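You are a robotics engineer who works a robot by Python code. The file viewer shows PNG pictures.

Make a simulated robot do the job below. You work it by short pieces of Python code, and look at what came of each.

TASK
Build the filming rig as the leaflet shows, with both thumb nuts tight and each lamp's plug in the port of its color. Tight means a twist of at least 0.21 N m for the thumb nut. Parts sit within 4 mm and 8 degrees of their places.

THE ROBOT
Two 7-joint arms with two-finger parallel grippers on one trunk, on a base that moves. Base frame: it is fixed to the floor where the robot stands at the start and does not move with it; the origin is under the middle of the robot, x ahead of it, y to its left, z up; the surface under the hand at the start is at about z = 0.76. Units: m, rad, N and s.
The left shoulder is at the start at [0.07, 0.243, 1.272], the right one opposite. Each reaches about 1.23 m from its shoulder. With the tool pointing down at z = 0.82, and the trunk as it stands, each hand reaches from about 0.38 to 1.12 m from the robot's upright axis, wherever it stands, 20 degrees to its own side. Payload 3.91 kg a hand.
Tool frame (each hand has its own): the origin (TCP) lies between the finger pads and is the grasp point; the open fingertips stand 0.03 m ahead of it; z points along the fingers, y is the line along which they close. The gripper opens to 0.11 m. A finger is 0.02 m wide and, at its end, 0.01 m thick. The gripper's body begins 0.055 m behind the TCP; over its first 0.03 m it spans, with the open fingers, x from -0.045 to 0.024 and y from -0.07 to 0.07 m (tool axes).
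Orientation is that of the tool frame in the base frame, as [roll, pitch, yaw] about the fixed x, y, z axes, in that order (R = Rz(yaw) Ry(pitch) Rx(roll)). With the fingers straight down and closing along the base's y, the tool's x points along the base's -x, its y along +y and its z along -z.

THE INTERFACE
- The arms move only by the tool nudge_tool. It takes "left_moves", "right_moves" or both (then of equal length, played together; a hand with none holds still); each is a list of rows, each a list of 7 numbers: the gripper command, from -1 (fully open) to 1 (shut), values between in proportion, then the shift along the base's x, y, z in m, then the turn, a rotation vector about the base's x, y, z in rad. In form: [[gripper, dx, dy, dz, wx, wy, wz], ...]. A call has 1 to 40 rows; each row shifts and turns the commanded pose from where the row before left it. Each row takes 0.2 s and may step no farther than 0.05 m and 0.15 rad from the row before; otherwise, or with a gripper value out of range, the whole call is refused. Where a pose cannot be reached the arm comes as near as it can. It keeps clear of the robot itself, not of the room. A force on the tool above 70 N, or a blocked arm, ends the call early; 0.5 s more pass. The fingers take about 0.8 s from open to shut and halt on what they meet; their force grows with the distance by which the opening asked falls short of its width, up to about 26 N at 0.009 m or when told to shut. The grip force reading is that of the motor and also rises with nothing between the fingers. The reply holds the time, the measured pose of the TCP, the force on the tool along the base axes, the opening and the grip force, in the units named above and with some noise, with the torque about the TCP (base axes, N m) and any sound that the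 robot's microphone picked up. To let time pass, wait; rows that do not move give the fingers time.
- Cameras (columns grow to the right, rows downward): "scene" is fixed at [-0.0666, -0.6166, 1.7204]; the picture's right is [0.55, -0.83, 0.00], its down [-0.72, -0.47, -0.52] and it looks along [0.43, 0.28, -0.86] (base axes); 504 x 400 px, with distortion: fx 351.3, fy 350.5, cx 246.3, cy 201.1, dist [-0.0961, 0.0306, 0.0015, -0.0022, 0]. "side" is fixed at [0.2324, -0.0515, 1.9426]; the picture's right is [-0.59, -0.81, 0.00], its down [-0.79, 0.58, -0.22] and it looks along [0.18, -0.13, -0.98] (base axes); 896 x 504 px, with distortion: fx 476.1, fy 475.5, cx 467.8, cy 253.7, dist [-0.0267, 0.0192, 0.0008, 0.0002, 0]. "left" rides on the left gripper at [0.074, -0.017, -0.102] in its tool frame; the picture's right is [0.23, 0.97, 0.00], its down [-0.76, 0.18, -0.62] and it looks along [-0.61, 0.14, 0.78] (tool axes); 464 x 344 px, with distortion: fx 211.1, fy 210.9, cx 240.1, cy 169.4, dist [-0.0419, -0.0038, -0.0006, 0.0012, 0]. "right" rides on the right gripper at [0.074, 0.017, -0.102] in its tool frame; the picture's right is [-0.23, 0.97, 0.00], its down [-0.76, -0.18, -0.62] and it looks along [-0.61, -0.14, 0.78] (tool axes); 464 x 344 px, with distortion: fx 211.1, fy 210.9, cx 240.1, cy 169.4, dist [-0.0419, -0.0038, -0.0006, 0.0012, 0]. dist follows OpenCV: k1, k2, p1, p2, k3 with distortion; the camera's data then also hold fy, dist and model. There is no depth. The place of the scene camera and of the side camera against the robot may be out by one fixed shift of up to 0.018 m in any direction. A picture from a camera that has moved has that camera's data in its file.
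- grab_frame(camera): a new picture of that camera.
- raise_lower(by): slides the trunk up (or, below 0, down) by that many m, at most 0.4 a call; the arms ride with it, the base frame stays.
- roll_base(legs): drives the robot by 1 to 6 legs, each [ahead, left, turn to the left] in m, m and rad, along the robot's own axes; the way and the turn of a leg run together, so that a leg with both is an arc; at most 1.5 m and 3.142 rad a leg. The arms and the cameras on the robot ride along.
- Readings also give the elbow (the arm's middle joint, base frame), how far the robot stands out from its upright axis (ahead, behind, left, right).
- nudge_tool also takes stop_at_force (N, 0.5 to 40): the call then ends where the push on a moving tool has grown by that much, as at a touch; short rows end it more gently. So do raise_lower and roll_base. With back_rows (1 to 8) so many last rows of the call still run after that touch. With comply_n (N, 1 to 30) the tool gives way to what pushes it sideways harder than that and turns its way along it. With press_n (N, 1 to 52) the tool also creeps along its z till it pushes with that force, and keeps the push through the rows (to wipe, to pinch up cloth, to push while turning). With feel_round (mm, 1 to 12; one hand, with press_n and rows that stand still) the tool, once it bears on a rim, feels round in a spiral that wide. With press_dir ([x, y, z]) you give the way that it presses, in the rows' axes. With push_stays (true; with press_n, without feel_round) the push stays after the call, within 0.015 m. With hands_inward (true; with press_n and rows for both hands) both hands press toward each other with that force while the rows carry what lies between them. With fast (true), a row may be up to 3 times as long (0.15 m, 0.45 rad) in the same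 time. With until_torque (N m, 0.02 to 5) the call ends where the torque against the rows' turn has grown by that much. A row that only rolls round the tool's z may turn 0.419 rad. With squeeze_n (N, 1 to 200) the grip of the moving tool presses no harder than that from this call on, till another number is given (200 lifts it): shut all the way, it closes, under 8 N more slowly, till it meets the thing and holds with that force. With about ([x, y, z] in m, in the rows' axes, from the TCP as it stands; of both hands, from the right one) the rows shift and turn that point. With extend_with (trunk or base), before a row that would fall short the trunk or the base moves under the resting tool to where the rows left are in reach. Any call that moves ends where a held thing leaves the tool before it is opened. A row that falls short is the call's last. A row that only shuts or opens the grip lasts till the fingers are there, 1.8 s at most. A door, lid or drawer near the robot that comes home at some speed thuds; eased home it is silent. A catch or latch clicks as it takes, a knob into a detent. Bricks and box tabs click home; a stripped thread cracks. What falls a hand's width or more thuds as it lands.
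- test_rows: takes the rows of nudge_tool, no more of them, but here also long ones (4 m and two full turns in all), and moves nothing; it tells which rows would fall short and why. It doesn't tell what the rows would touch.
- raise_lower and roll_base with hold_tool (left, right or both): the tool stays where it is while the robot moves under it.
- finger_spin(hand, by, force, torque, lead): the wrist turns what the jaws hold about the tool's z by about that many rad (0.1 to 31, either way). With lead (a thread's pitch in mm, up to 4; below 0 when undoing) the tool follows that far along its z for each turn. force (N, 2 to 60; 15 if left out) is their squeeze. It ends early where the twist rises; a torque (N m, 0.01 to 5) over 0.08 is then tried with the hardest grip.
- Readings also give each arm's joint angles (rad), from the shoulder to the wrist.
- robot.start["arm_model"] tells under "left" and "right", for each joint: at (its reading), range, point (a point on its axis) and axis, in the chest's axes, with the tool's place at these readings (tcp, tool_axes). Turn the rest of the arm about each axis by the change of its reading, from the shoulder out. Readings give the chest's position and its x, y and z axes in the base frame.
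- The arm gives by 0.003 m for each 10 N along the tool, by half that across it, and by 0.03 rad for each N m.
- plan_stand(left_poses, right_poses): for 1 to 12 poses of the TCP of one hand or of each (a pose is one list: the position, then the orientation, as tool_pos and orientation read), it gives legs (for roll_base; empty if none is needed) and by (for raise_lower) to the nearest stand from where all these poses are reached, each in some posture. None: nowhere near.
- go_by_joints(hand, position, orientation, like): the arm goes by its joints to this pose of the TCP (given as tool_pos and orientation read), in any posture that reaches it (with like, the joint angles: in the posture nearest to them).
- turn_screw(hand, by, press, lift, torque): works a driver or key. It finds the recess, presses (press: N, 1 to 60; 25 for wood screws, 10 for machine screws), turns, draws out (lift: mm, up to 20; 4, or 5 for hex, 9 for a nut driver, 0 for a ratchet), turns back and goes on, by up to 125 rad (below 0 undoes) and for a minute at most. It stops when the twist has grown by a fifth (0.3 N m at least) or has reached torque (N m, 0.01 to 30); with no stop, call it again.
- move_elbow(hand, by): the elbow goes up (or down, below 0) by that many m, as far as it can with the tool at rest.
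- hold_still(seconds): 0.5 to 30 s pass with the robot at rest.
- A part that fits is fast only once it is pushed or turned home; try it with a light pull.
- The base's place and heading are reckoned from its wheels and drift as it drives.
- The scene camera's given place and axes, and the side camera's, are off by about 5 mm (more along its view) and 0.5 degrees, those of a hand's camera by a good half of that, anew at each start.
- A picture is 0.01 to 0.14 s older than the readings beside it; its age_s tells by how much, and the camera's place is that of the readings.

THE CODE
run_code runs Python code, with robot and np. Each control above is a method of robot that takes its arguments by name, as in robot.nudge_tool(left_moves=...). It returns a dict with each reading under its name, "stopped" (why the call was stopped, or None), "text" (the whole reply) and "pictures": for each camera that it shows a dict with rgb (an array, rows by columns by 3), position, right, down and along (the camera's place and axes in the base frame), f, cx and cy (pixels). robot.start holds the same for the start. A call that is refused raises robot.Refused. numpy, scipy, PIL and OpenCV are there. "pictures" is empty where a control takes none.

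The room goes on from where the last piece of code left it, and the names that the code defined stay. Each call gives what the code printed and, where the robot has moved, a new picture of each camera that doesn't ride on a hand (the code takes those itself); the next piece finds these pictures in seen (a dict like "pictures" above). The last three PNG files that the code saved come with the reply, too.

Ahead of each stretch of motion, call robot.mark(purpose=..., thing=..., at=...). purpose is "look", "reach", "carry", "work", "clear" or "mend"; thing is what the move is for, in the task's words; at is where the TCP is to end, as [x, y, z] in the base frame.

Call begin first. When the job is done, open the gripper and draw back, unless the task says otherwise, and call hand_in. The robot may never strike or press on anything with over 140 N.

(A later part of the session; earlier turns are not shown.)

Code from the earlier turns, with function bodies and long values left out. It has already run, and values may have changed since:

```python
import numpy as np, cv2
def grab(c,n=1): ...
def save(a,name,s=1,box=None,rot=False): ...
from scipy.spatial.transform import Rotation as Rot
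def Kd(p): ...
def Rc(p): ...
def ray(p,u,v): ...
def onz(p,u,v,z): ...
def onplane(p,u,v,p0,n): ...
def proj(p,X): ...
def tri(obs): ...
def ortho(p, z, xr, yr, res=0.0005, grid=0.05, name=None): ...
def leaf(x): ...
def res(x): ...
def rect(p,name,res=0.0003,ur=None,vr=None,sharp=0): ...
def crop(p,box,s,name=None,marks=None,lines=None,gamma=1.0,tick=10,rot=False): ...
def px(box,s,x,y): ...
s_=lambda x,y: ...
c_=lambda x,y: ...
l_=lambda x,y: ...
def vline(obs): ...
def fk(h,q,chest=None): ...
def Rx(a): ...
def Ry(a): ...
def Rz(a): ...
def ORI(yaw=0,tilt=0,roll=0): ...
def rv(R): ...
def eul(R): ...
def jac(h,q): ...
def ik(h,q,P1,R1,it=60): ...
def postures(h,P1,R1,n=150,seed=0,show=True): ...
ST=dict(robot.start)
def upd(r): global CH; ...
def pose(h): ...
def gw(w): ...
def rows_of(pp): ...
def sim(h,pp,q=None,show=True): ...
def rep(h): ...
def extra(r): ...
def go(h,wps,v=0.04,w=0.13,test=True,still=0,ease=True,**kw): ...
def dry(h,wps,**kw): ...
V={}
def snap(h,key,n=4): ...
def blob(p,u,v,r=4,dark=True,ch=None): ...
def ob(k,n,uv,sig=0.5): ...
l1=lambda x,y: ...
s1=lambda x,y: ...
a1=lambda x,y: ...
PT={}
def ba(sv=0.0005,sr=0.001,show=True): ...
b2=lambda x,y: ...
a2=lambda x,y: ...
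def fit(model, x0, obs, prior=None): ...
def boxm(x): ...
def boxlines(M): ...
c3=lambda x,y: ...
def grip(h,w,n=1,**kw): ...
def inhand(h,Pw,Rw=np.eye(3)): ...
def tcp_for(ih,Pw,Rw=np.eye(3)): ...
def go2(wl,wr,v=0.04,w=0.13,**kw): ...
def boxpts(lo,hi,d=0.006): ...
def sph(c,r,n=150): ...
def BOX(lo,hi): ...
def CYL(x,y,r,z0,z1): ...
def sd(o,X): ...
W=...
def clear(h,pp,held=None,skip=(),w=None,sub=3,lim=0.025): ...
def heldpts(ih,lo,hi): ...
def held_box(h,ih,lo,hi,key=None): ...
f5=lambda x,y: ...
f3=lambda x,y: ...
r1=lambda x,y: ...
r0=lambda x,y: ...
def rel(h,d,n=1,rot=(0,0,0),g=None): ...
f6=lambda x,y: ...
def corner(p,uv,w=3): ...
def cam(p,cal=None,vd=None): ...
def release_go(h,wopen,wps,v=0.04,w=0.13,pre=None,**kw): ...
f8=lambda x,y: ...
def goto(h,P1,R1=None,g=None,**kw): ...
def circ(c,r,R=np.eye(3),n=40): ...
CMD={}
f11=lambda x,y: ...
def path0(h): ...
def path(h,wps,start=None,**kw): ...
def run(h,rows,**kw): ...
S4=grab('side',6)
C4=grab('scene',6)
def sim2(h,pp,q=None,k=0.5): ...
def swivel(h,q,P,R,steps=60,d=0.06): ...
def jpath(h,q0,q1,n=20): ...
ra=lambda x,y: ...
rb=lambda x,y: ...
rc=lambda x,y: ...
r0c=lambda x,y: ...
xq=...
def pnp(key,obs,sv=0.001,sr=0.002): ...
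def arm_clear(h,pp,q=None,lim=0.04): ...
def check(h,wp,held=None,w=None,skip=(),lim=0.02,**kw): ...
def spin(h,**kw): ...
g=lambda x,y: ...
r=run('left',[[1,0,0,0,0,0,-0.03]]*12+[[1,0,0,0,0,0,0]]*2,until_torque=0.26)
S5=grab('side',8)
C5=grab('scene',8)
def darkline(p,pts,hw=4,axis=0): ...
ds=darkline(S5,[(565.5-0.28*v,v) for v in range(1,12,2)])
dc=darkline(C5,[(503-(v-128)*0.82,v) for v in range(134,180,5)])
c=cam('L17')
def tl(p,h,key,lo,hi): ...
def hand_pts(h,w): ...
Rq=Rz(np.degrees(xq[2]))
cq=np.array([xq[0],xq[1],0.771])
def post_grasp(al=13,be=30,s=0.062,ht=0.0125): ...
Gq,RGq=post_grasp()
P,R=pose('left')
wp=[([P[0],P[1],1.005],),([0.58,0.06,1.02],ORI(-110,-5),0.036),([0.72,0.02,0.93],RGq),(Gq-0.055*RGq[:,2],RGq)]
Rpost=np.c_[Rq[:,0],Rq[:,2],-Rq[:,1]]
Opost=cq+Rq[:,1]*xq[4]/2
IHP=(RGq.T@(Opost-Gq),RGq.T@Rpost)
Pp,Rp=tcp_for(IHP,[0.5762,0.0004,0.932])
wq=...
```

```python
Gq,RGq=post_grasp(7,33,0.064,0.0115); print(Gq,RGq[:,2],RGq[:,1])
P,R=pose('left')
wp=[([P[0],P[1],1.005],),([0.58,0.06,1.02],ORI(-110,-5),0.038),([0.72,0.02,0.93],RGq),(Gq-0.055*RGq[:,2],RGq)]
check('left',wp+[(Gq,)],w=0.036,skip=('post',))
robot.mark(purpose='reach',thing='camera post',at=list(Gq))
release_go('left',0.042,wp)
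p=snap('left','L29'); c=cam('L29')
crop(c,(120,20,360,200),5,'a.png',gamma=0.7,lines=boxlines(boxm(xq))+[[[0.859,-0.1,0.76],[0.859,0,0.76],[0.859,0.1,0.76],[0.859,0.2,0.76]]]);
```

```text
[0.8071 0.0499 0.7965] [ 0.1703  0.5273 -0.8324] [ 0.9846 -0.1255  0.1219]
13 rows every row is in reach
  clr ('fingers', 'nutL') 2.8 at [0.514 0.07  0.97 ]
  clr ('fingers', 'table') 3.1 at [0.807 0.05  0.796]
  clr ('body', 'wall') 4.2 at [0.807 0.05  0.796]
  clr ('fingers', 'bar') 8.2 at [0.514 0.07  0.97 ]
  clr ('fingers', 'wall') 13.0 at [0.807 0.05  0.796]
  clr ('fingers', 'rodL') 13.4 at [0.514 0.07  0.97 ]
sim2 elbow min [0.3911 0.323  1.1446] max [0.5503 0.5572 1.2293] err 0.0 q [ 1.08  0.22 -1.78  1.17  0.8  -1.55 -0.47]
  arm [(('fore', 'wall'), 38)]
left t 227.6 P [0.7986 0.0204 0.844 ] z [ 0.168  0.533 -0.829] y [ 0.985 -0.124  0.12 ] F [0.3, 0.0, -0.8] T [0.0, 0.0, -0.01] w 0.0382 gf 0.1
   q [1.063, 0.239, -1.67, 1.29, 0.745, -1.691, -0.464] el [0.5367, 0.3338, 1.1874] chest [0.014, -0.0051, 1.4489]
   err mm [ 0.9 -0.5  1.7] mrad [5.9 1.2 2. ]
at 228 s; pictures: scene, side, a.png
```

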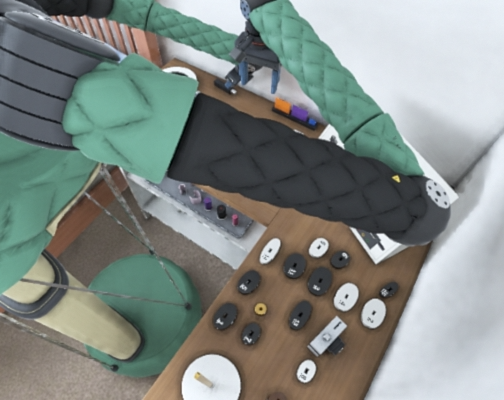

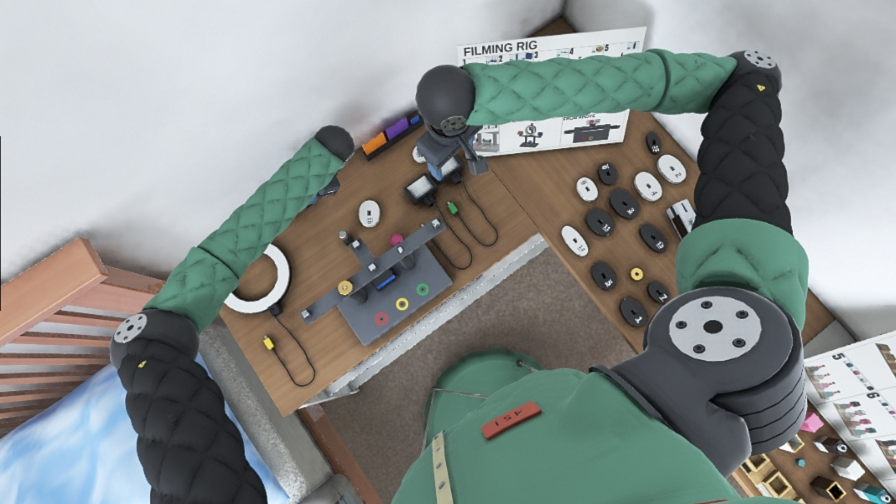

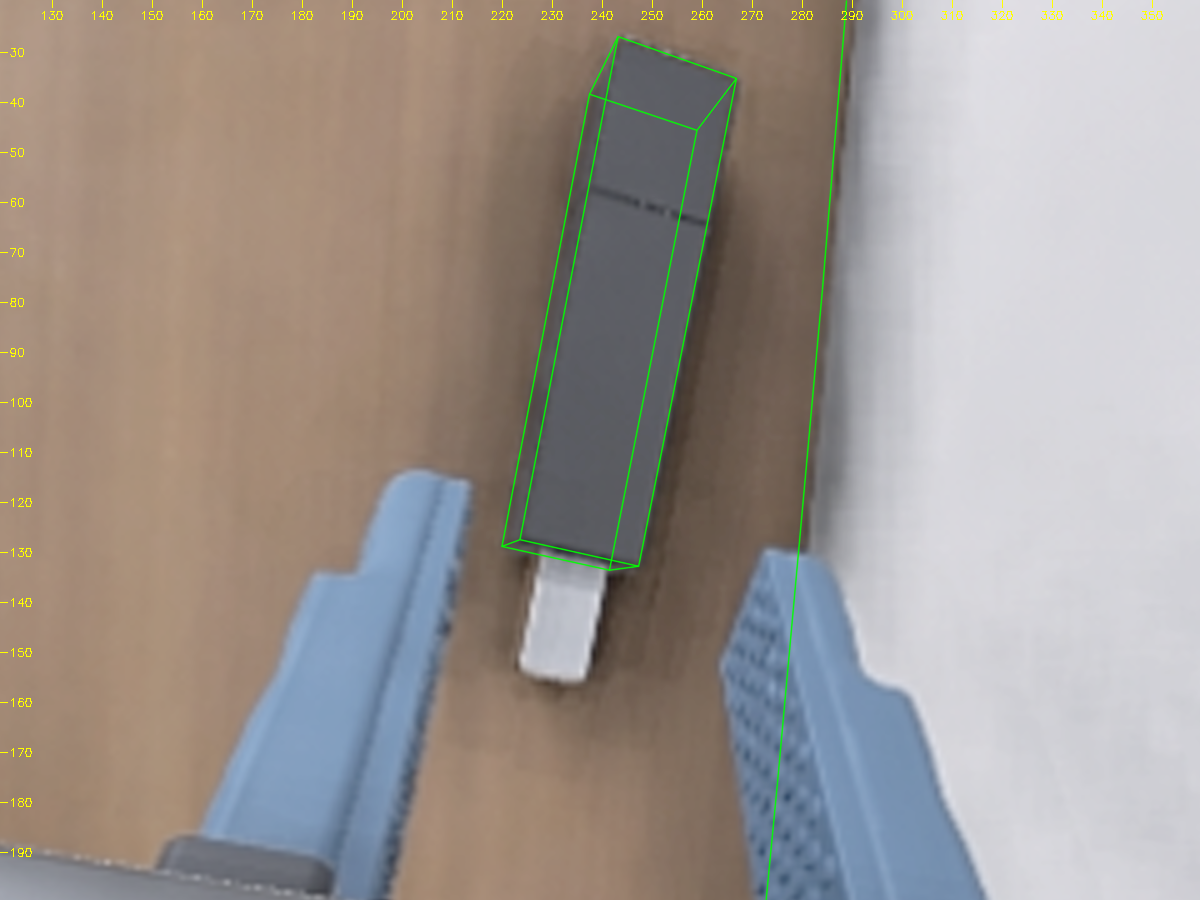

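```python
W['nutL']=CYL(0.5141,0.0705,0.015,0.932,0.948)
crop(cam('S3'),(680,240,896,504),5,'a.png'); crop(cam('C5'),(160,280,400,400),6,'b.png')
S6=grab('side',6);S6['hand']='side';V['S6']=S6
crop(cam('S6'),(320,200,450,330),9,'c.png');
```

```text
at 228 s; pictures: a.png, b.png, c.png
```

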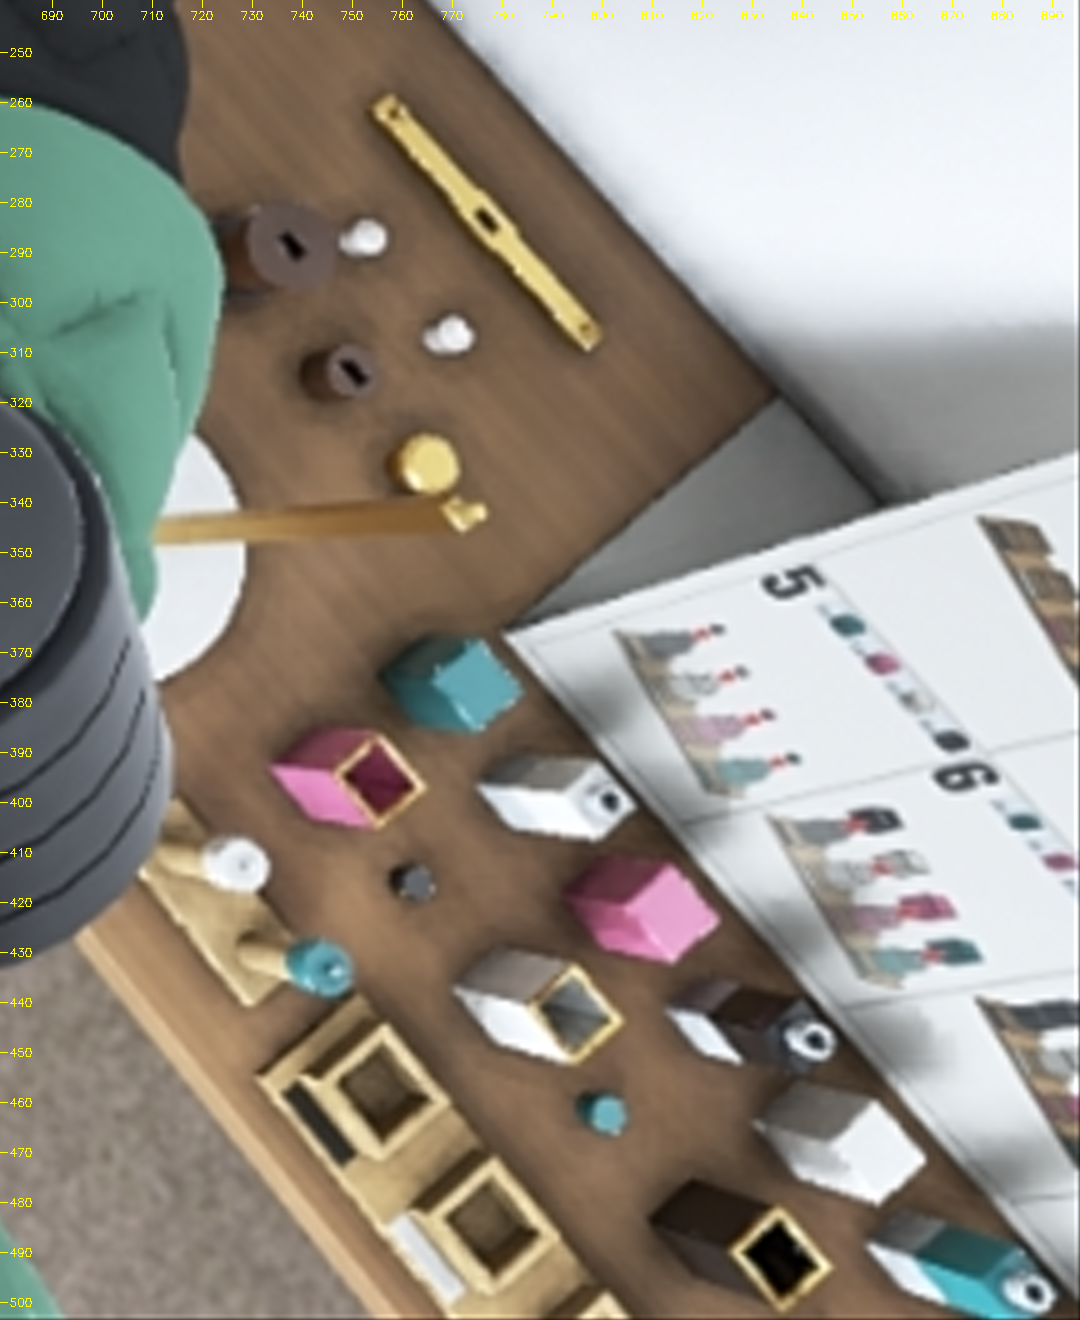

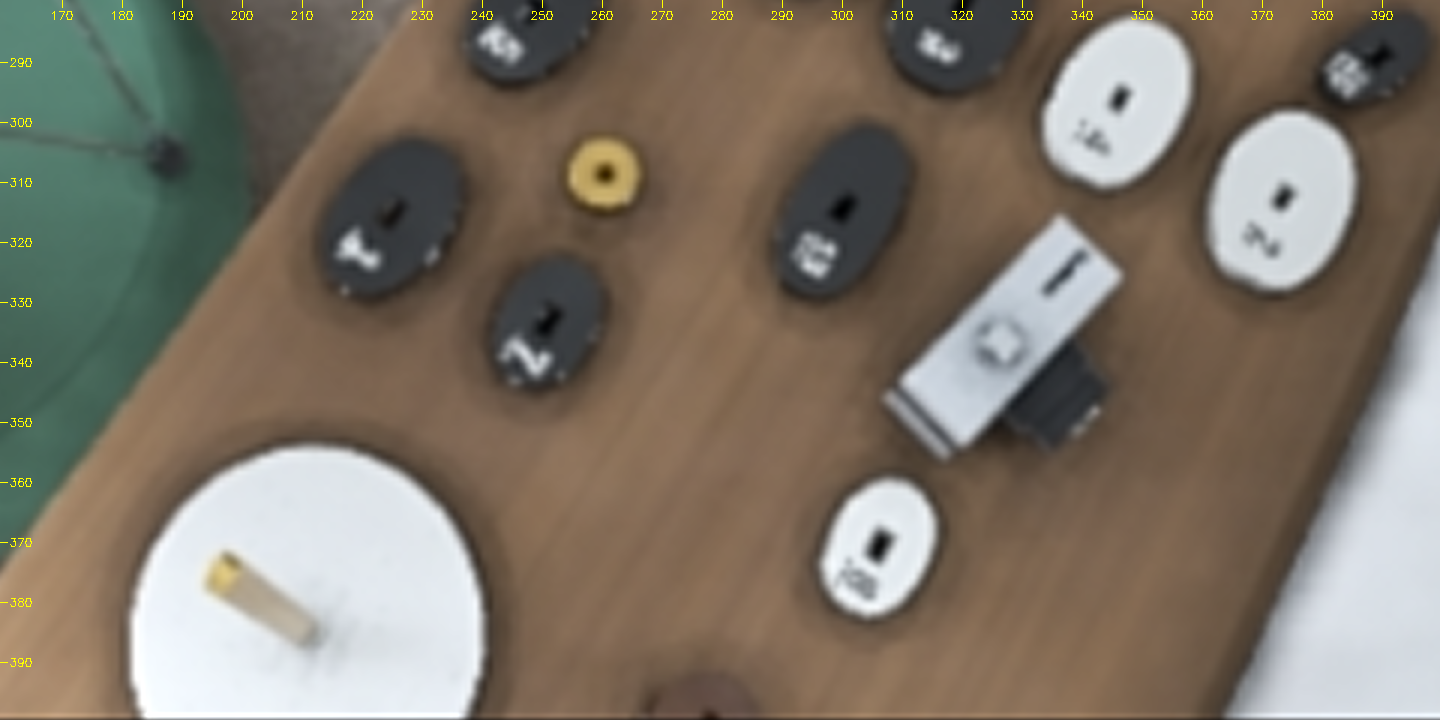

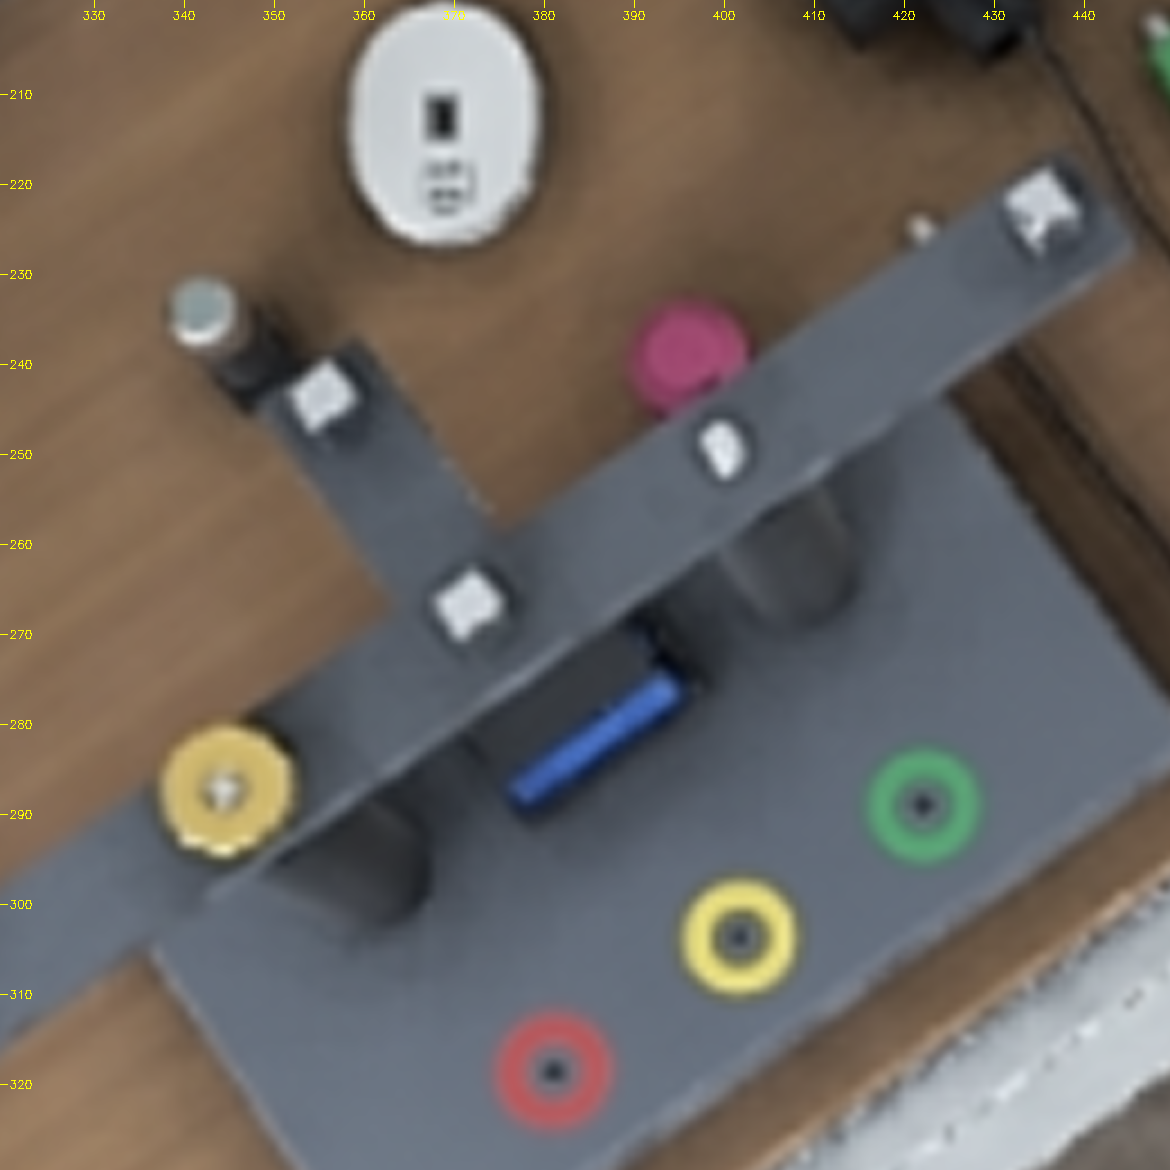

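```python
sa=lambda x,y:px((680,240),5,x,y); cb=lambda x,y:px((160,280),6,x,y)
T_,res_=tri([(cam('S3'),)+sa(470,513),(cam('C5'),)+cb(225,571)]); print(T_,res_, onz(cam('C5'),*cb(308,632),0.775))
W['stand']=CYL(T_[0],T_[1],0.015,0.76,T_[2]+0.005); W['junk']=BOX([-0.8,-0.8,0.76],[0.0,-0.4,0.88]); W['leaf2']=BOX([-0.9,-0.85,0.76],[-0.17,-0.68,1.1]); W['camera']=BOX([0.125,-0.73,0.76],[0.235,-0.65,0.83])
def jcheck(h,q1,q0=None,lim=0.06,held=None):
    q0=np.array(q0 if q0 is not None else ST[h+'_joint angles']); best={}
    for s in np.linspace(0,1,25):
        pts=fk(h,q0+(np.array(q1)-q0)*s)[2]
        for nm,a,b,ra_,rb_ in(('upper',pts[1],pts[3],0.1,0.085),('fore',pts[3],pts[5],0.075,0.045)):
            t=np.linspace(0,1,15); X=a+(b-a)*t[:,None]; rr=ra_+(rb_-ra_)*t
            for n,o in W.items():
                d=(sd(o,X)-rr).min()
                if d<best.get((nm,n),9): best[(nm,n)]=d
    return [(k,round(d*1e3)) for k,d in sorted(best.items(),key=lambda t:t[1]) if d<lim]
q0=np.array(ST['right_joint angles']); Pn=np.array([0.16,-0.509,0.86])
for q in swivel('right',[-0.8,0.07,0.63,2.32,0.49,-1.64,-0.04],Pn,ORI(-20,0),70)[::3]:
    print(q.round(2),fk('right',q)[2][3].round(2),jcheck('right',q))
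print()
for q in swivel('right',[0.82,-0.33,2.13,2.32,-0.53,-1.59,-1.8],Pn,ORI(-20,0),50)[::4]:
    print(q.round(2),fk('right',q)[2][3].round(2),jcheck('right',q),jpath('right',q0,q)[0][10].round(2))
```

```text
[-0.0617 -0.5115  1.0637] [array([-0.2, -0.7]), array([-0.6,  0.4])] [-0.062  -0.5109  0.775 ]
[-0.32 -0.38  1.07  2.32  0.11 -1.84 -0.73] [-0.07 -0.07  0.96] []
[-0.4  -0.33  0.99  2.32  0.17 -1.82 -0.62] [-0.11 -0.1   0.96] [(('upper', 'junk'), 52)]
[-0.49 -0.27  0.91  2.32  0.23 -1.8  -0.51] [-0.15 -0.13  0.97] [(('upper', 'junk'), 20), (('fore', 'junk'), 30)]
[-0.57 -0.2   0.84  2.32  0.3  -1.77 -0.41] [-0.19 -0.16  0.99] [(('upper', 'junk'), -10), (('fore', 'junk'), 0)]
[-0.65 -0.13  0.77  2.32  0.35 -1.73 -0.3 ] [-0.23 -0.2   1.  ] [(('upper', 'junk'), -30), (('fore', 'junk'), -20), (('upper', 'stand'), 56)]
[-0.72 -0.05  0.7   2.32  0.41 -1.69 -0.19] [-0.26 -0.24  1.02] [(('upper', 'junk'), -28), (('fore', 'junk'), -18), (('upper', 'stand'), 22), (('fore', 'stand'), 32)]
[-0.79  0.03  0.64  2.32  0.46 -1.64 -0.08] [-0.29 -0.28  1.05] [(('upper', 'junk'), -14), (('upper', 'stand'), -12), (('fore', 'junk'), -4), (('fore', 'stand'), -2)]
[-0.85  0.13  0.59  2.32  0.51 -1.59  0.02] [-0.31 -0.33  1.08] [(('upper', 'stand'), -46), (('fore', 'stand'), -36), (('upper', 'junk'), 2), (('fore', 'junk'), 12)]
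[-0.91  0.22  0.54  2.32  0.55 -1.52  0.13] [-0.32 -0.38  1.11] [(('upper', 'stand'), -79), (('fore', 'stand'), -69), (('upper', 'junk'), 19), (('fore', 'junk'), 29)]
[-0.97  0.32  0.49  2.32  0.58 -1.46  0.23] [-0.33 -0.43  1.14] [(('upper', 'stand'), -91), (('fore', 'stand'), -77), (('upper', 'junk'), 39), (('fore', 'junk'), 49)]
[-1.03  0.43  0.45  2.32  0.61 -1.39  0.34] [-0.33 -0.48  1.17] [(('upper', 'stand'), -81), (('fore', 'stand'), -70), (('upper', 'junk'), 59)]
[-1.08  0.53  0.41  2.32  0.63 -1.31  0.44] [-0.32 -0.53  1.21] [(('fore', 'stand'), -53), (('upper', 'stand'), -49), (('upper', 'leaf2'), 27), (('fore', 'leaf2'), 37)]

[ 1.25  0.09  2.53  2.31 -0.65 -1.22 -2.4 ] [ 0.57 -0.31  1.25] [] [ 0.37 -0.77  1.72]
[ 1.16 -0.03  2.45  2.31 -0.63 -1.31 -2.26] [ 0.56 -0.25  1.21] [] [ 0.43 -0.75  1.69]
[ 1.06 -0.14  2.36  2.31 -0.61 -1.41 -2.13] [ 0.53 -0.19  1.16] [] [ 0.49 -0.72  1.66]
[ 0.95 -0.24  2.26  2.31 -0.57 -1.49 -2.  ] [ 0.49 -0.14  1.12] [] [ 0.54 -0.68  1.62]
[ 0.83 -0.33  2.16  2.31 -0.52 -1.57 -1.87] [ 0.45 -0.1   1.08] [(('upper', 'pR'), 50), (('fore', 'pR'), 60)] [ 0.58 -0.64  1.58]
at 228 s; pictures: none, as the robot has not moved
```

```python
crop(cam('C0'),(0,130,220,400),4,'a.png',gamma=0.75); crop(cam('S0'),(200,330,480,504),4.5,'b.png',gamma=0.75); crop(V['L27'],(0,0,464,260),3,'c.png',gamma=0.8,tick=20)
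for z in(0,0.2,0.35,0.5): print(z,onz(cam('S0'),362,475,z),onz(cam('S0'),325,410,z))
```

```text
0 [0.1367 0.5287 0.    ] [0.4183 0.5134 0.    ]
0.2 [0.1474 0.4688 0.2   ] [0.3999 0.4551 0.2   ]
0.35 [0.1554 0.4239 0.35  ] [0.386  0.4114 0.35  ]
0.5 [0.1634 0.3789 0.5   ] [0.3722 0.3676 0.5   ]
at 228 s; pictures: a.png, b.png, c.png
```

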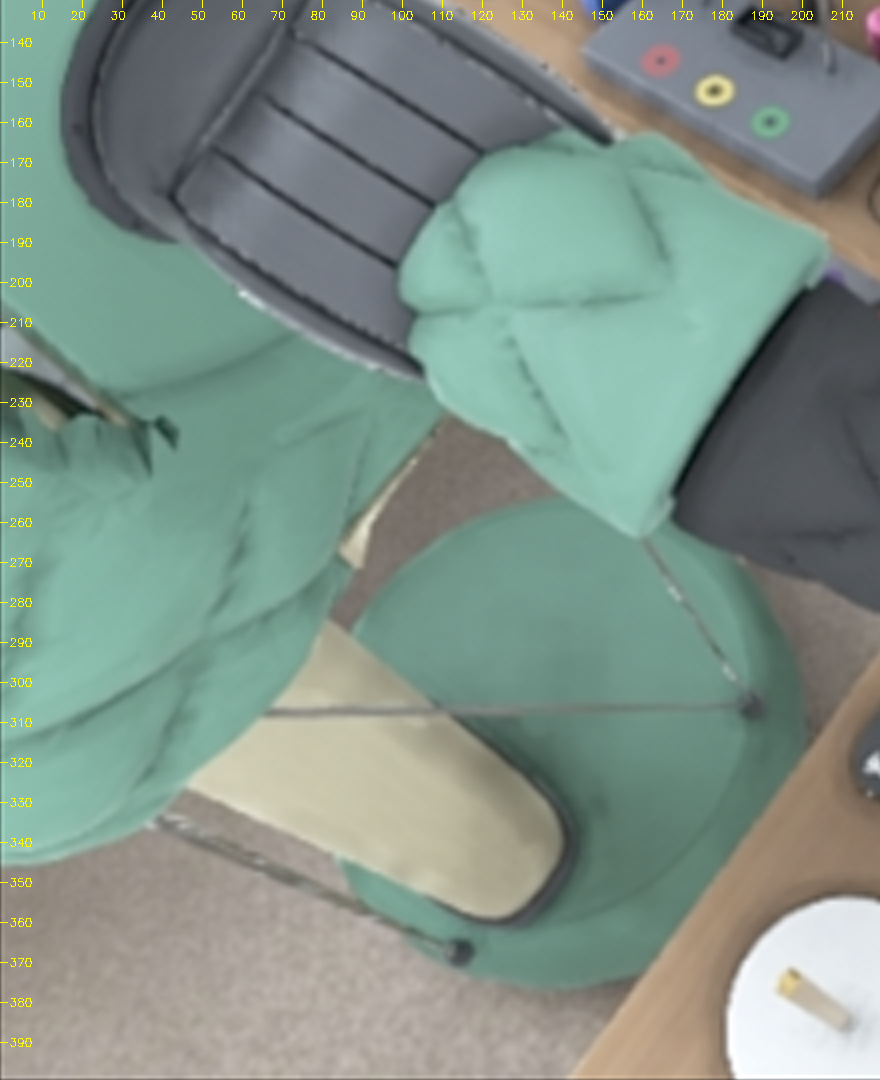

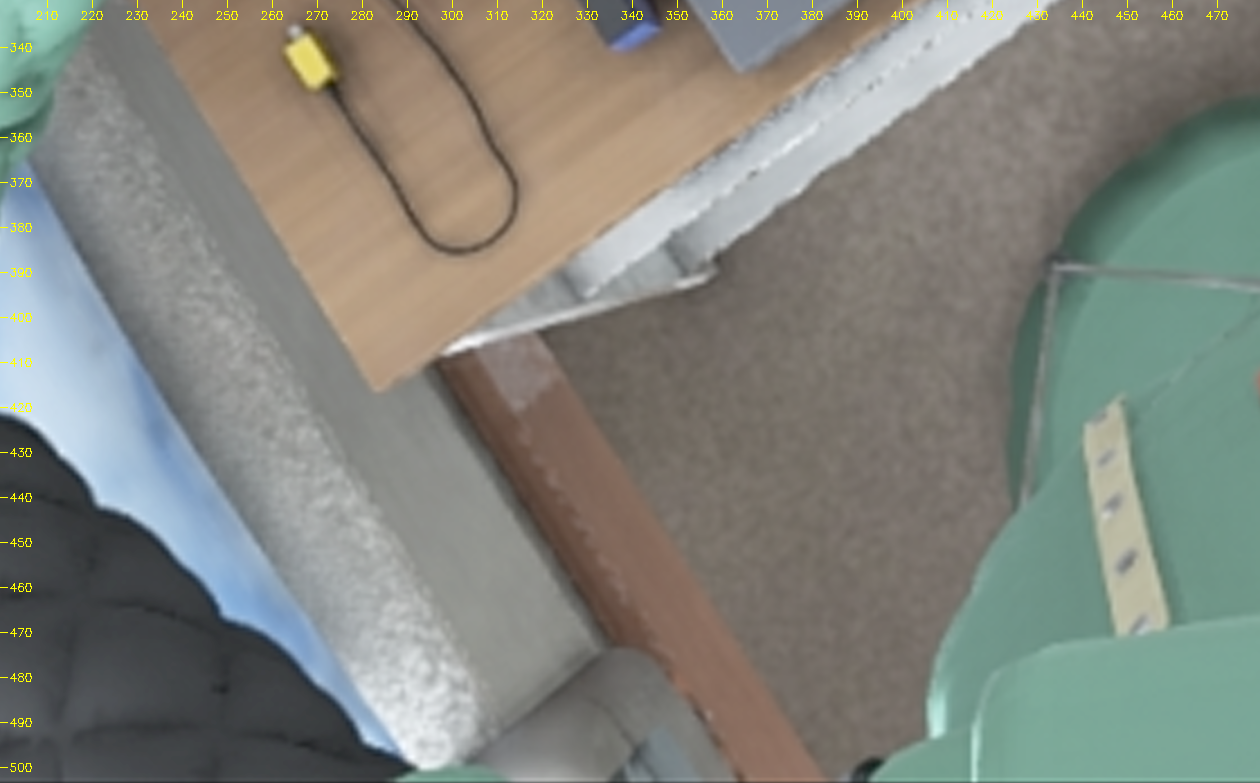

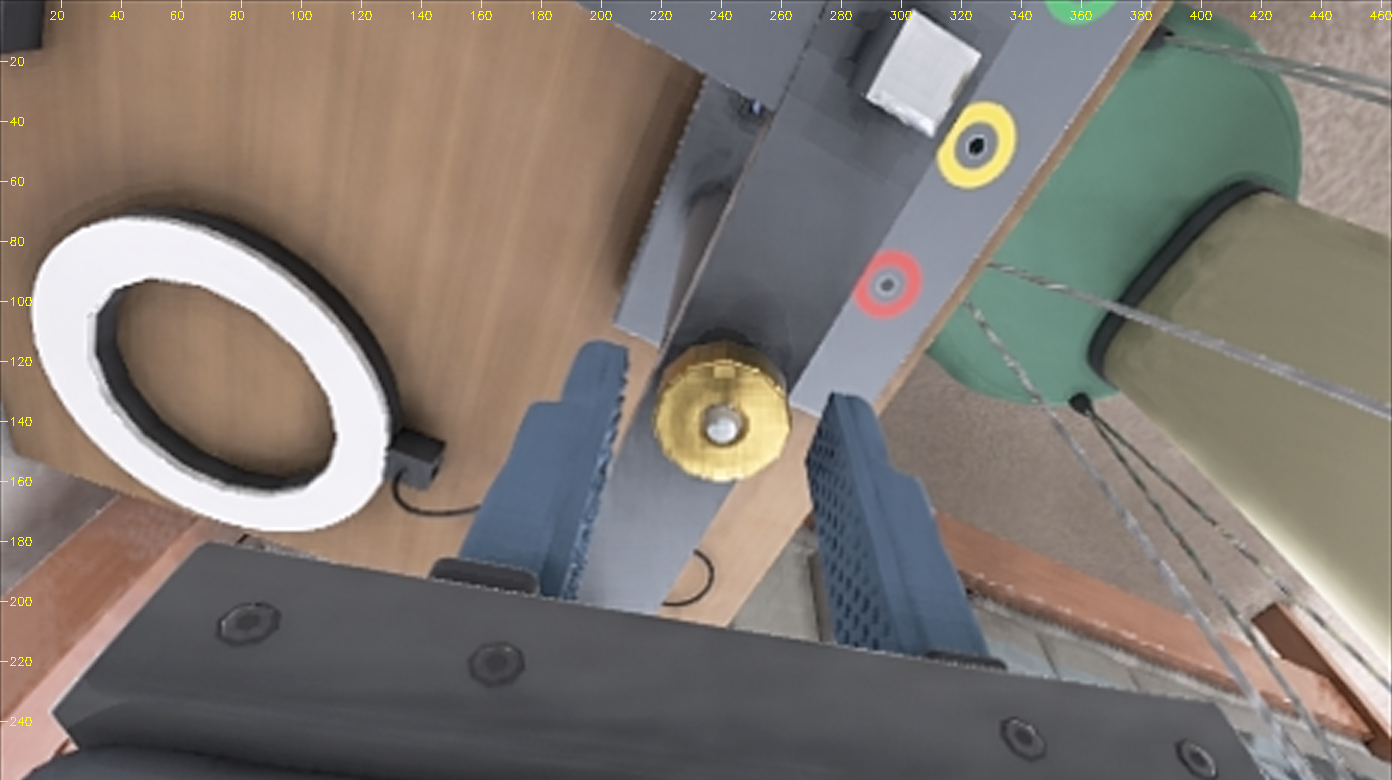

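```python
c=cam('L27')
for q in((1270,605),(1000,540),(1230,635)):
    print([onz(c,*px((0,0),3,*q),z).round(2) for z in(0,0.2,0.4)])
P,R=pose('left'); e=P-CMD['left'][0]
go('left',[(Gq-0.02*RGq[:,2]-0.5*e,RGq,0.034)],v=0.02,test=False)
P,R=pose('left'); e=P-CMD['left'][0]
go('left',[(Gq-0.5*e,RGq,0.034)],v=0.006,ease=False,test=False,stop_at_force=4)
```

```text
[array([-1.17,  0.45,  0.  ]), array([-0.84,  0.37,  0.2 ]), array([-0.52,  0.28,  0.4 ])]
[array([-0.4 ,  0.58,  0.  ]), array([-0.22,  0.47,  0.2 ]), array([-0.05,  0.36,  0.4 ])]
[array([-1.17,  0.57,  0.  ]), array([-0.85,  0.46,  0.2 ]), array([-0.53,  0.36,  0.4 ])]
left t 228.9 P [0.8028 0.0374 0.8121] z [ 0.172  0.527 -0.832] y [ 0.984 -0.125  0.125] F [0.5, 0.4, 0.0] T [0.0, -0.01, -0.02] w 0.0348 gf 0.0
   q [1.035, 0.243, -1.677, 1.237, 0.721, -1.634, -0.483] el [0.5284, 0.3338, 1.175] chest [0.0138, -0.0048, 1.4489]
   err mm [-0.4 -2.3 -0.1] mrad [-0.3 -2.7  0.3]
left t 230.1 P [0.807  0.0496 0.7968] z [ 0.172  0.527 -0.832] y [ 0.984 -0.125  0.125] F [-0.1, 0.0, 0.3] T [0.01, 0.01, 0.03] w 0.0348 gf 0.1
   q [1.033, 0.246, -1.696, 1.21, 0.726, -1.597, -0.487] el [0.5274, 0.3378, 1.175] chest [0.0137, -0.004, 1.448]
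   err mm [-0.3 -1.5  0.3] mrad [-0.3 -2.7  0.3]
at 230 s; pictures: scene, side
```

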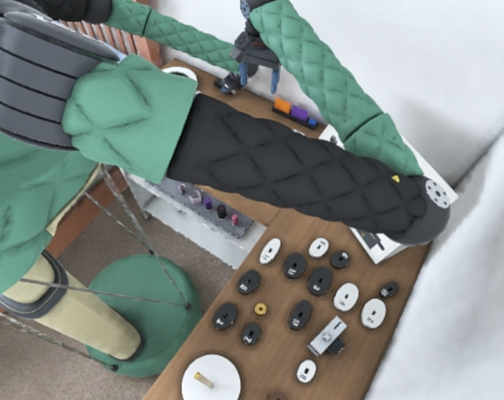

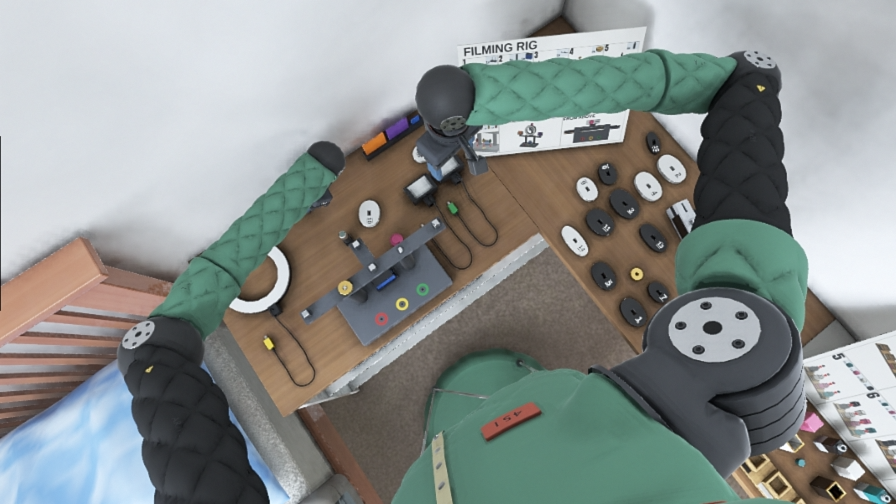

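```python
grip('left',0)
p=snap('left','L30'); c=cam('L30')
crop(c,(170,20,330,210),5,'a.png',gamma=0.7,lines=boxlines(boxm(xq)));
```

```text
left t 230.9 P [0.8074 0.0498 0.7942] z [ 0.171  0.527 -0.832] y [ 0.984 -0.125  0.123] F [0.5, 0.4, 0.7] T [-0.04, 0.03, 0.01] w 0.0212 gf 26.2
   q [1.031, 0.246, -1.696, 1.21, 0.726, -1.597, -0.489] el [0.5236, 0.3367, 1.1735] chest [0.0136, -0.0039, 1.448]
   err mm [ 0.1 -1.3 -2.3] mrad [-0.2 -1.   0.4]
at 231 s; pictures: scene, side, a.png
```

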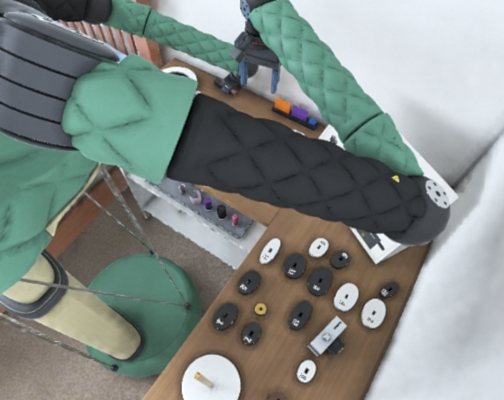

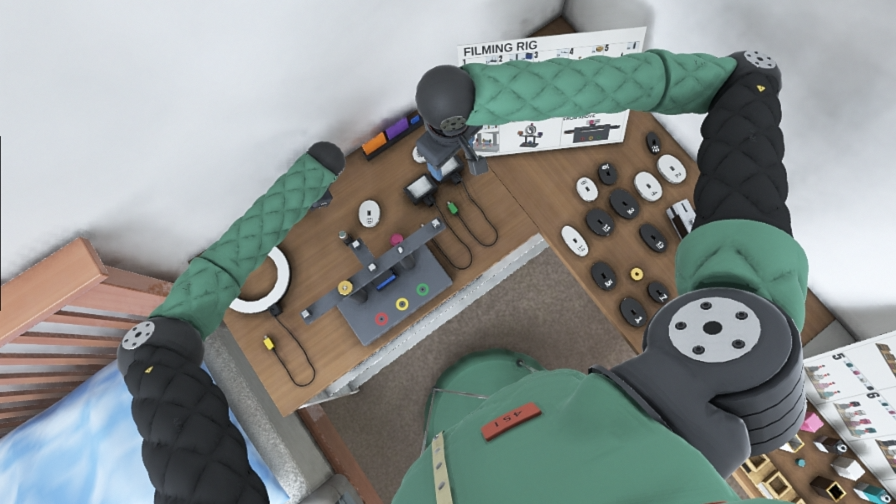

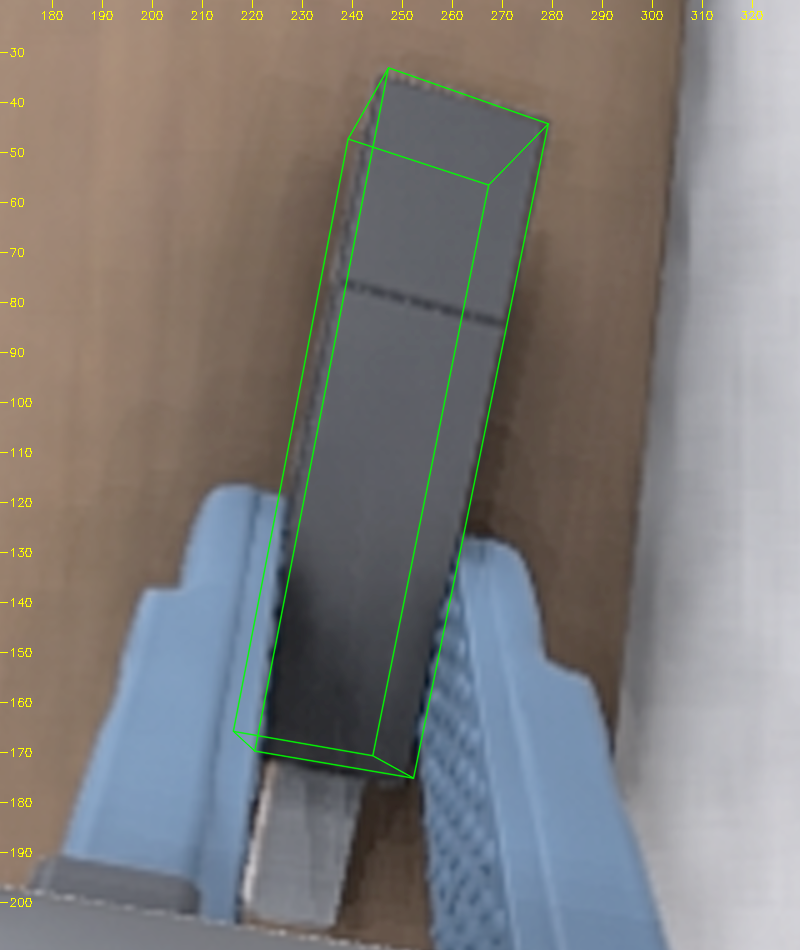

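```python
Pc,Rcc=c['tcpc']
# post aligned with the pads
u=Rcc.T@(-Rq[:,1]); u[1]=0; u/=np.linalg.norm(u); ex=np.array([0,1.,0]); Rpt=np.c_[ex,np.cross(u,ex),u]
o=Rcc.T@(Opost+[0,0,0.0012]-Pc); print(o,u); o[1]=0
IHP=(o,Rpt); HP=heldpts(IHP,[-0.011,-0.011,0],[0.011,0.011,0.106])
Pp,Rp=tcp_for(IHP,[0.5762,0.0004,0.932]); print(Pp,Rp[:,2],Rp[:,1])
W.pop('post')
wq=[(Pc+[-0.012,-0.003,0.02],RGq),(Pc+[-0.05,-0.005,0.09],Rot.from_rotvec(rv(Rp@RGq.T)*0.2).as_matrix()@RGq),([0.69,0.04,1.03],Rp)]
check('left',wq,HP,w=0.022)
robot.mark(purpose='carry',thing='camera post',at=[0.69,0.04,1.03])
go('left',wq)
p=snap('left','L31')
robot.mark(purpose='reach',thing='second thumb nut',at=[0.16,-0.509,0.793])
r=upd(robot.roll_base(legs=[[0,0.08,0]])); extra(r); rep('left'); rep('right'); print(r['robot x, y, heading']); CMD={}
p=snap('left','L32'); crop(cam('L32'),(0,0,464,260),3,'a.png',gamma=0.75,tick=20,marks=list(PT.values()));
```

```text
[0.0523 0.0003 0.0611] [-0.8383  0.     -0.5452]
[0.5762 0.0231 1.0091] [ 0.     -0.8383 -0.5452] [1. 0. 0.]
15 rows every row is in reach
  clr ('held', 'table') 5.8 at [0.804 0.05  0.801]
  clr ('body', 'wall') 6.8 at [0.804 0.05  0.801]
  clr ('fingers', 'table') 8.1 at [0.804 0.05  0.801]
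sim2 elbow min [0.3651 0.3391 1.1407] max [0.53   0.5801 1.189 ] err 0.0 q [ 0.72  0.73 -1.06  1.83  1.69 -0.86 -0.92]
  arm []
left t 234.9 P [0.6878 0.0382 1.0294] z [ 0.003 -0.837 -0.548] y [ 1.     0.007 -0.004] F [0.3, -0.7, -0.8] T [-0.01, 0.01, 0.04] w 0.0212 gf 25.4
   q [0.707, 0.735, -1.051, 1.852, 1.667, -0.857, -0.894] el [0.3568, 0.5802, 1.138] chest [0.0118, 0.0002, 1.4476]
   err mm [-2.2 -1.8 -0.6] mrad [3.1 4.2 6.8]
left t 236.6 P [0.6892 0.1185 1.0283] z [-0.002 -0.838 -0.546] y [ 1.     0.001 -0.006] F [0.8, -0.2, -1.2] T [0.03, 0.0, 0.01] w 0.0212 gf 26.2
   q [0.707, 0.735, -1.051, 1.85, 1.667, -0.857, -0.895] el [0.3567, 0.6581, 1.1391] chest [0.0125, 0.0821, 1.4489]
right t 236.6 P [ 0.5496 -0.1587  1.1381] z [ 0.003 -0.009 -1.   ] y [-0.168  0.986 -0.01 ] F [0.2, -0.2, -0.5] T [0.0, -0.01, -0.01] w 0.0702 gf 0.1
   q [0.77, 0.974, -0.929, 2.327, 1.208, -1.808, 0.995] el [0.3138, -0.593, 1.2265] chest [0.0125, 0.0821, 1.4489]
[-0.0029, 0.074, -0.005]
at 237 s; pictures: scene, side, a.png
```

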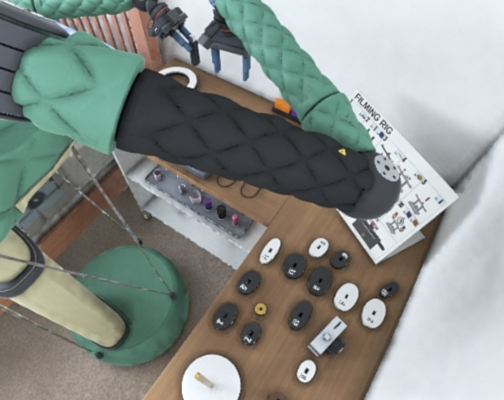

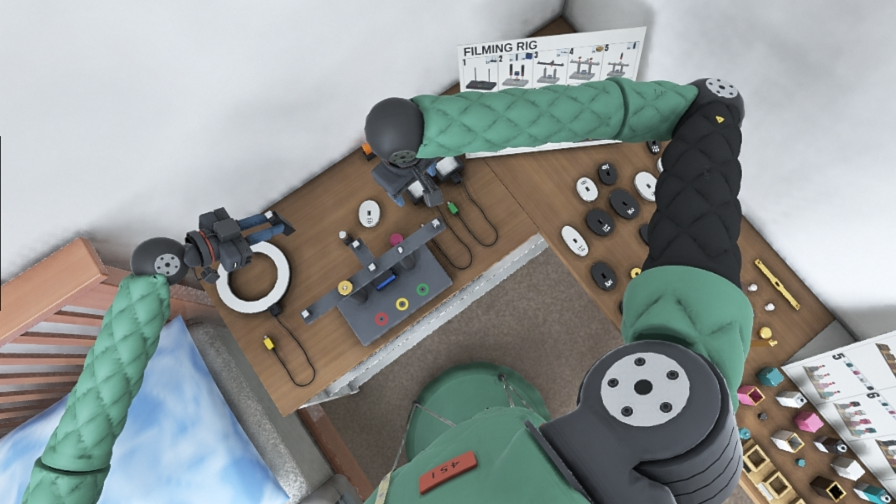

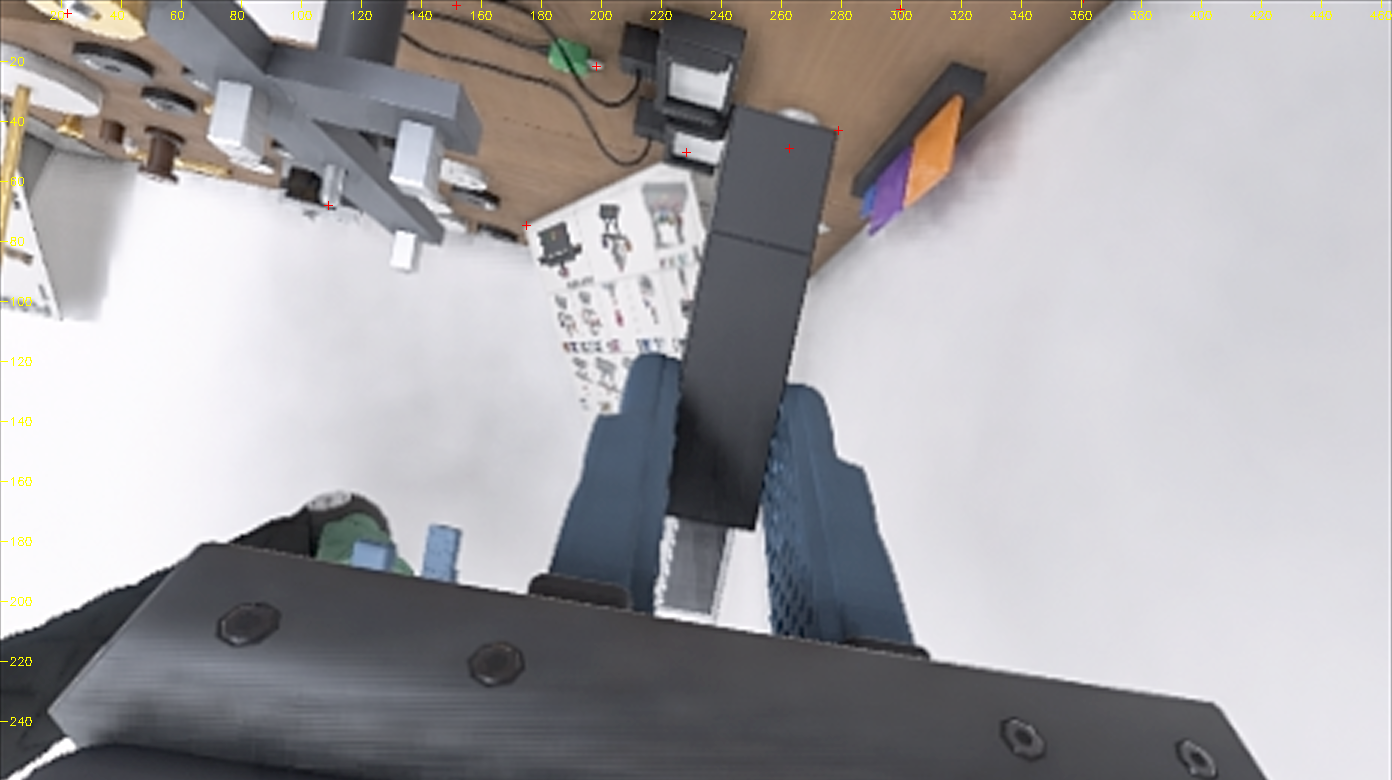

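```python
N2=np.array([0.160,-0.5065,0.7737]); n2=tri([(cam('S4'),)+blob(S4,636.5,273.5,3),(cam('C4'),)+blob(C4,260.5,308.5,2)]); print(n2); N2[:2]=onz(cam('C4'),*blob(C4,260.5,308.5,2),0.7737)[:2]*0.5+onz(cam('S4'),*blob(S4,636.5,273.5,3),0.7737)[:2]*0.5; print(N2)
for yaw in(0,-30):
    wr=[([0.42,-0.33,1.02],ORI(yaw/2,0),0.055),([0.25,-0.47,0.91],ORI(yaw,0)),([N2[0],N2[1],0.85],),([N2[0],N2[1],0.795],)]
    E=check('right',wr,lim=0.03); print(E[::2,4:].round(2))
```

```text
(array([ 0.1607, -0.5087,  0.7725]), [array([-0., -0.]), array([-0.,  0.])])
[ 0.1606 -0.5085  0.7737]
19 rows every row is in reach
  clr ('fingers', 'table2') 5.0 at [ 0.161 -0.509  0.795]
sim2 elbow min [ 0.07   -0.6989  1.2439] max [ 0.3033 -0.6014  1.5096] err 0.0 q [ 0.12  1.61 -1.5   2.08  0.4  -0.5   1.22]
  arm []
[[ 0.77  1.01 -0.96  2.32  1.21 -1.76  0.98]
 [ 0.66  1.16 -0.95  2.36  1.17 -1.63  0.97]
 [ 0.54  1.31 -0.96  2.39  1.13 -1.46  0.96]
 [ 0.44  1.46 -1.    2.38  1.08 -1.27  0.95]
 [ 0.34  1.58 -1.07  2.38  1.   -1.08  0.94]
 [ 0.26  1.67 -1.17  2.36  0.91 -0.89  0.95]
 [ 0.19  1.73 -1.27  2.31  0.79 -0.72  0.97]
 [ 0.14  1.74 -1.38  2.25  0.63 -0.59  1.06]
 [ 0.12  1.7  -1.49  2.17  0.43 -0.5   1.2 ]
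 [ 0.12  1.61 -1.5   2.08  0.4  -0.5   1.22]]
19 rows every row is in reach
  clr ('fingers', 'table2') 5.0 at [ 0.161 -0.509  0.795]
sim2 elbow min [ 0.0712 -0.6989  1.2436] max [ 0.3032 -0.6013  1.5102] err 0.0 q [ 0.1   1.61 -1.49  2.08  0.4  -0.5   1.74]
  arm []
[[ 0.77  1.01 -0.96  2.32  1.21 -1.76  1.  ]
 [ 0.65  1.16 -0.94  2.36  1.17 -1.64  1.06]
 [ 0.53  1.31 -0.95  2.39  1.12 -1.47  1.13]
 [ 0.41  1.46 -0.98  2.38  1.08 -1.27  1.2 ]
 [ 0.31  1.58 -1.05  2.38  1.   -1.08  1.28]
 [ 0.23  1.67 -1.14  2.36  0.91 -0.89  1.36]
 [ 0.17  1.73 -1.25  2.31  0.79 -0.72  1.47]
 [ 0.13  1.74 -1.36  2.25  0.63 -0.59  1.59]
 [ 0.11  1.7  -1.48  2.17  0.43 -0.5   1.73]
 [ 0.1   1.61 -1.49  2.08  0.4  -0.5   1.74]]
at 237 s; pictures: scene, side
```

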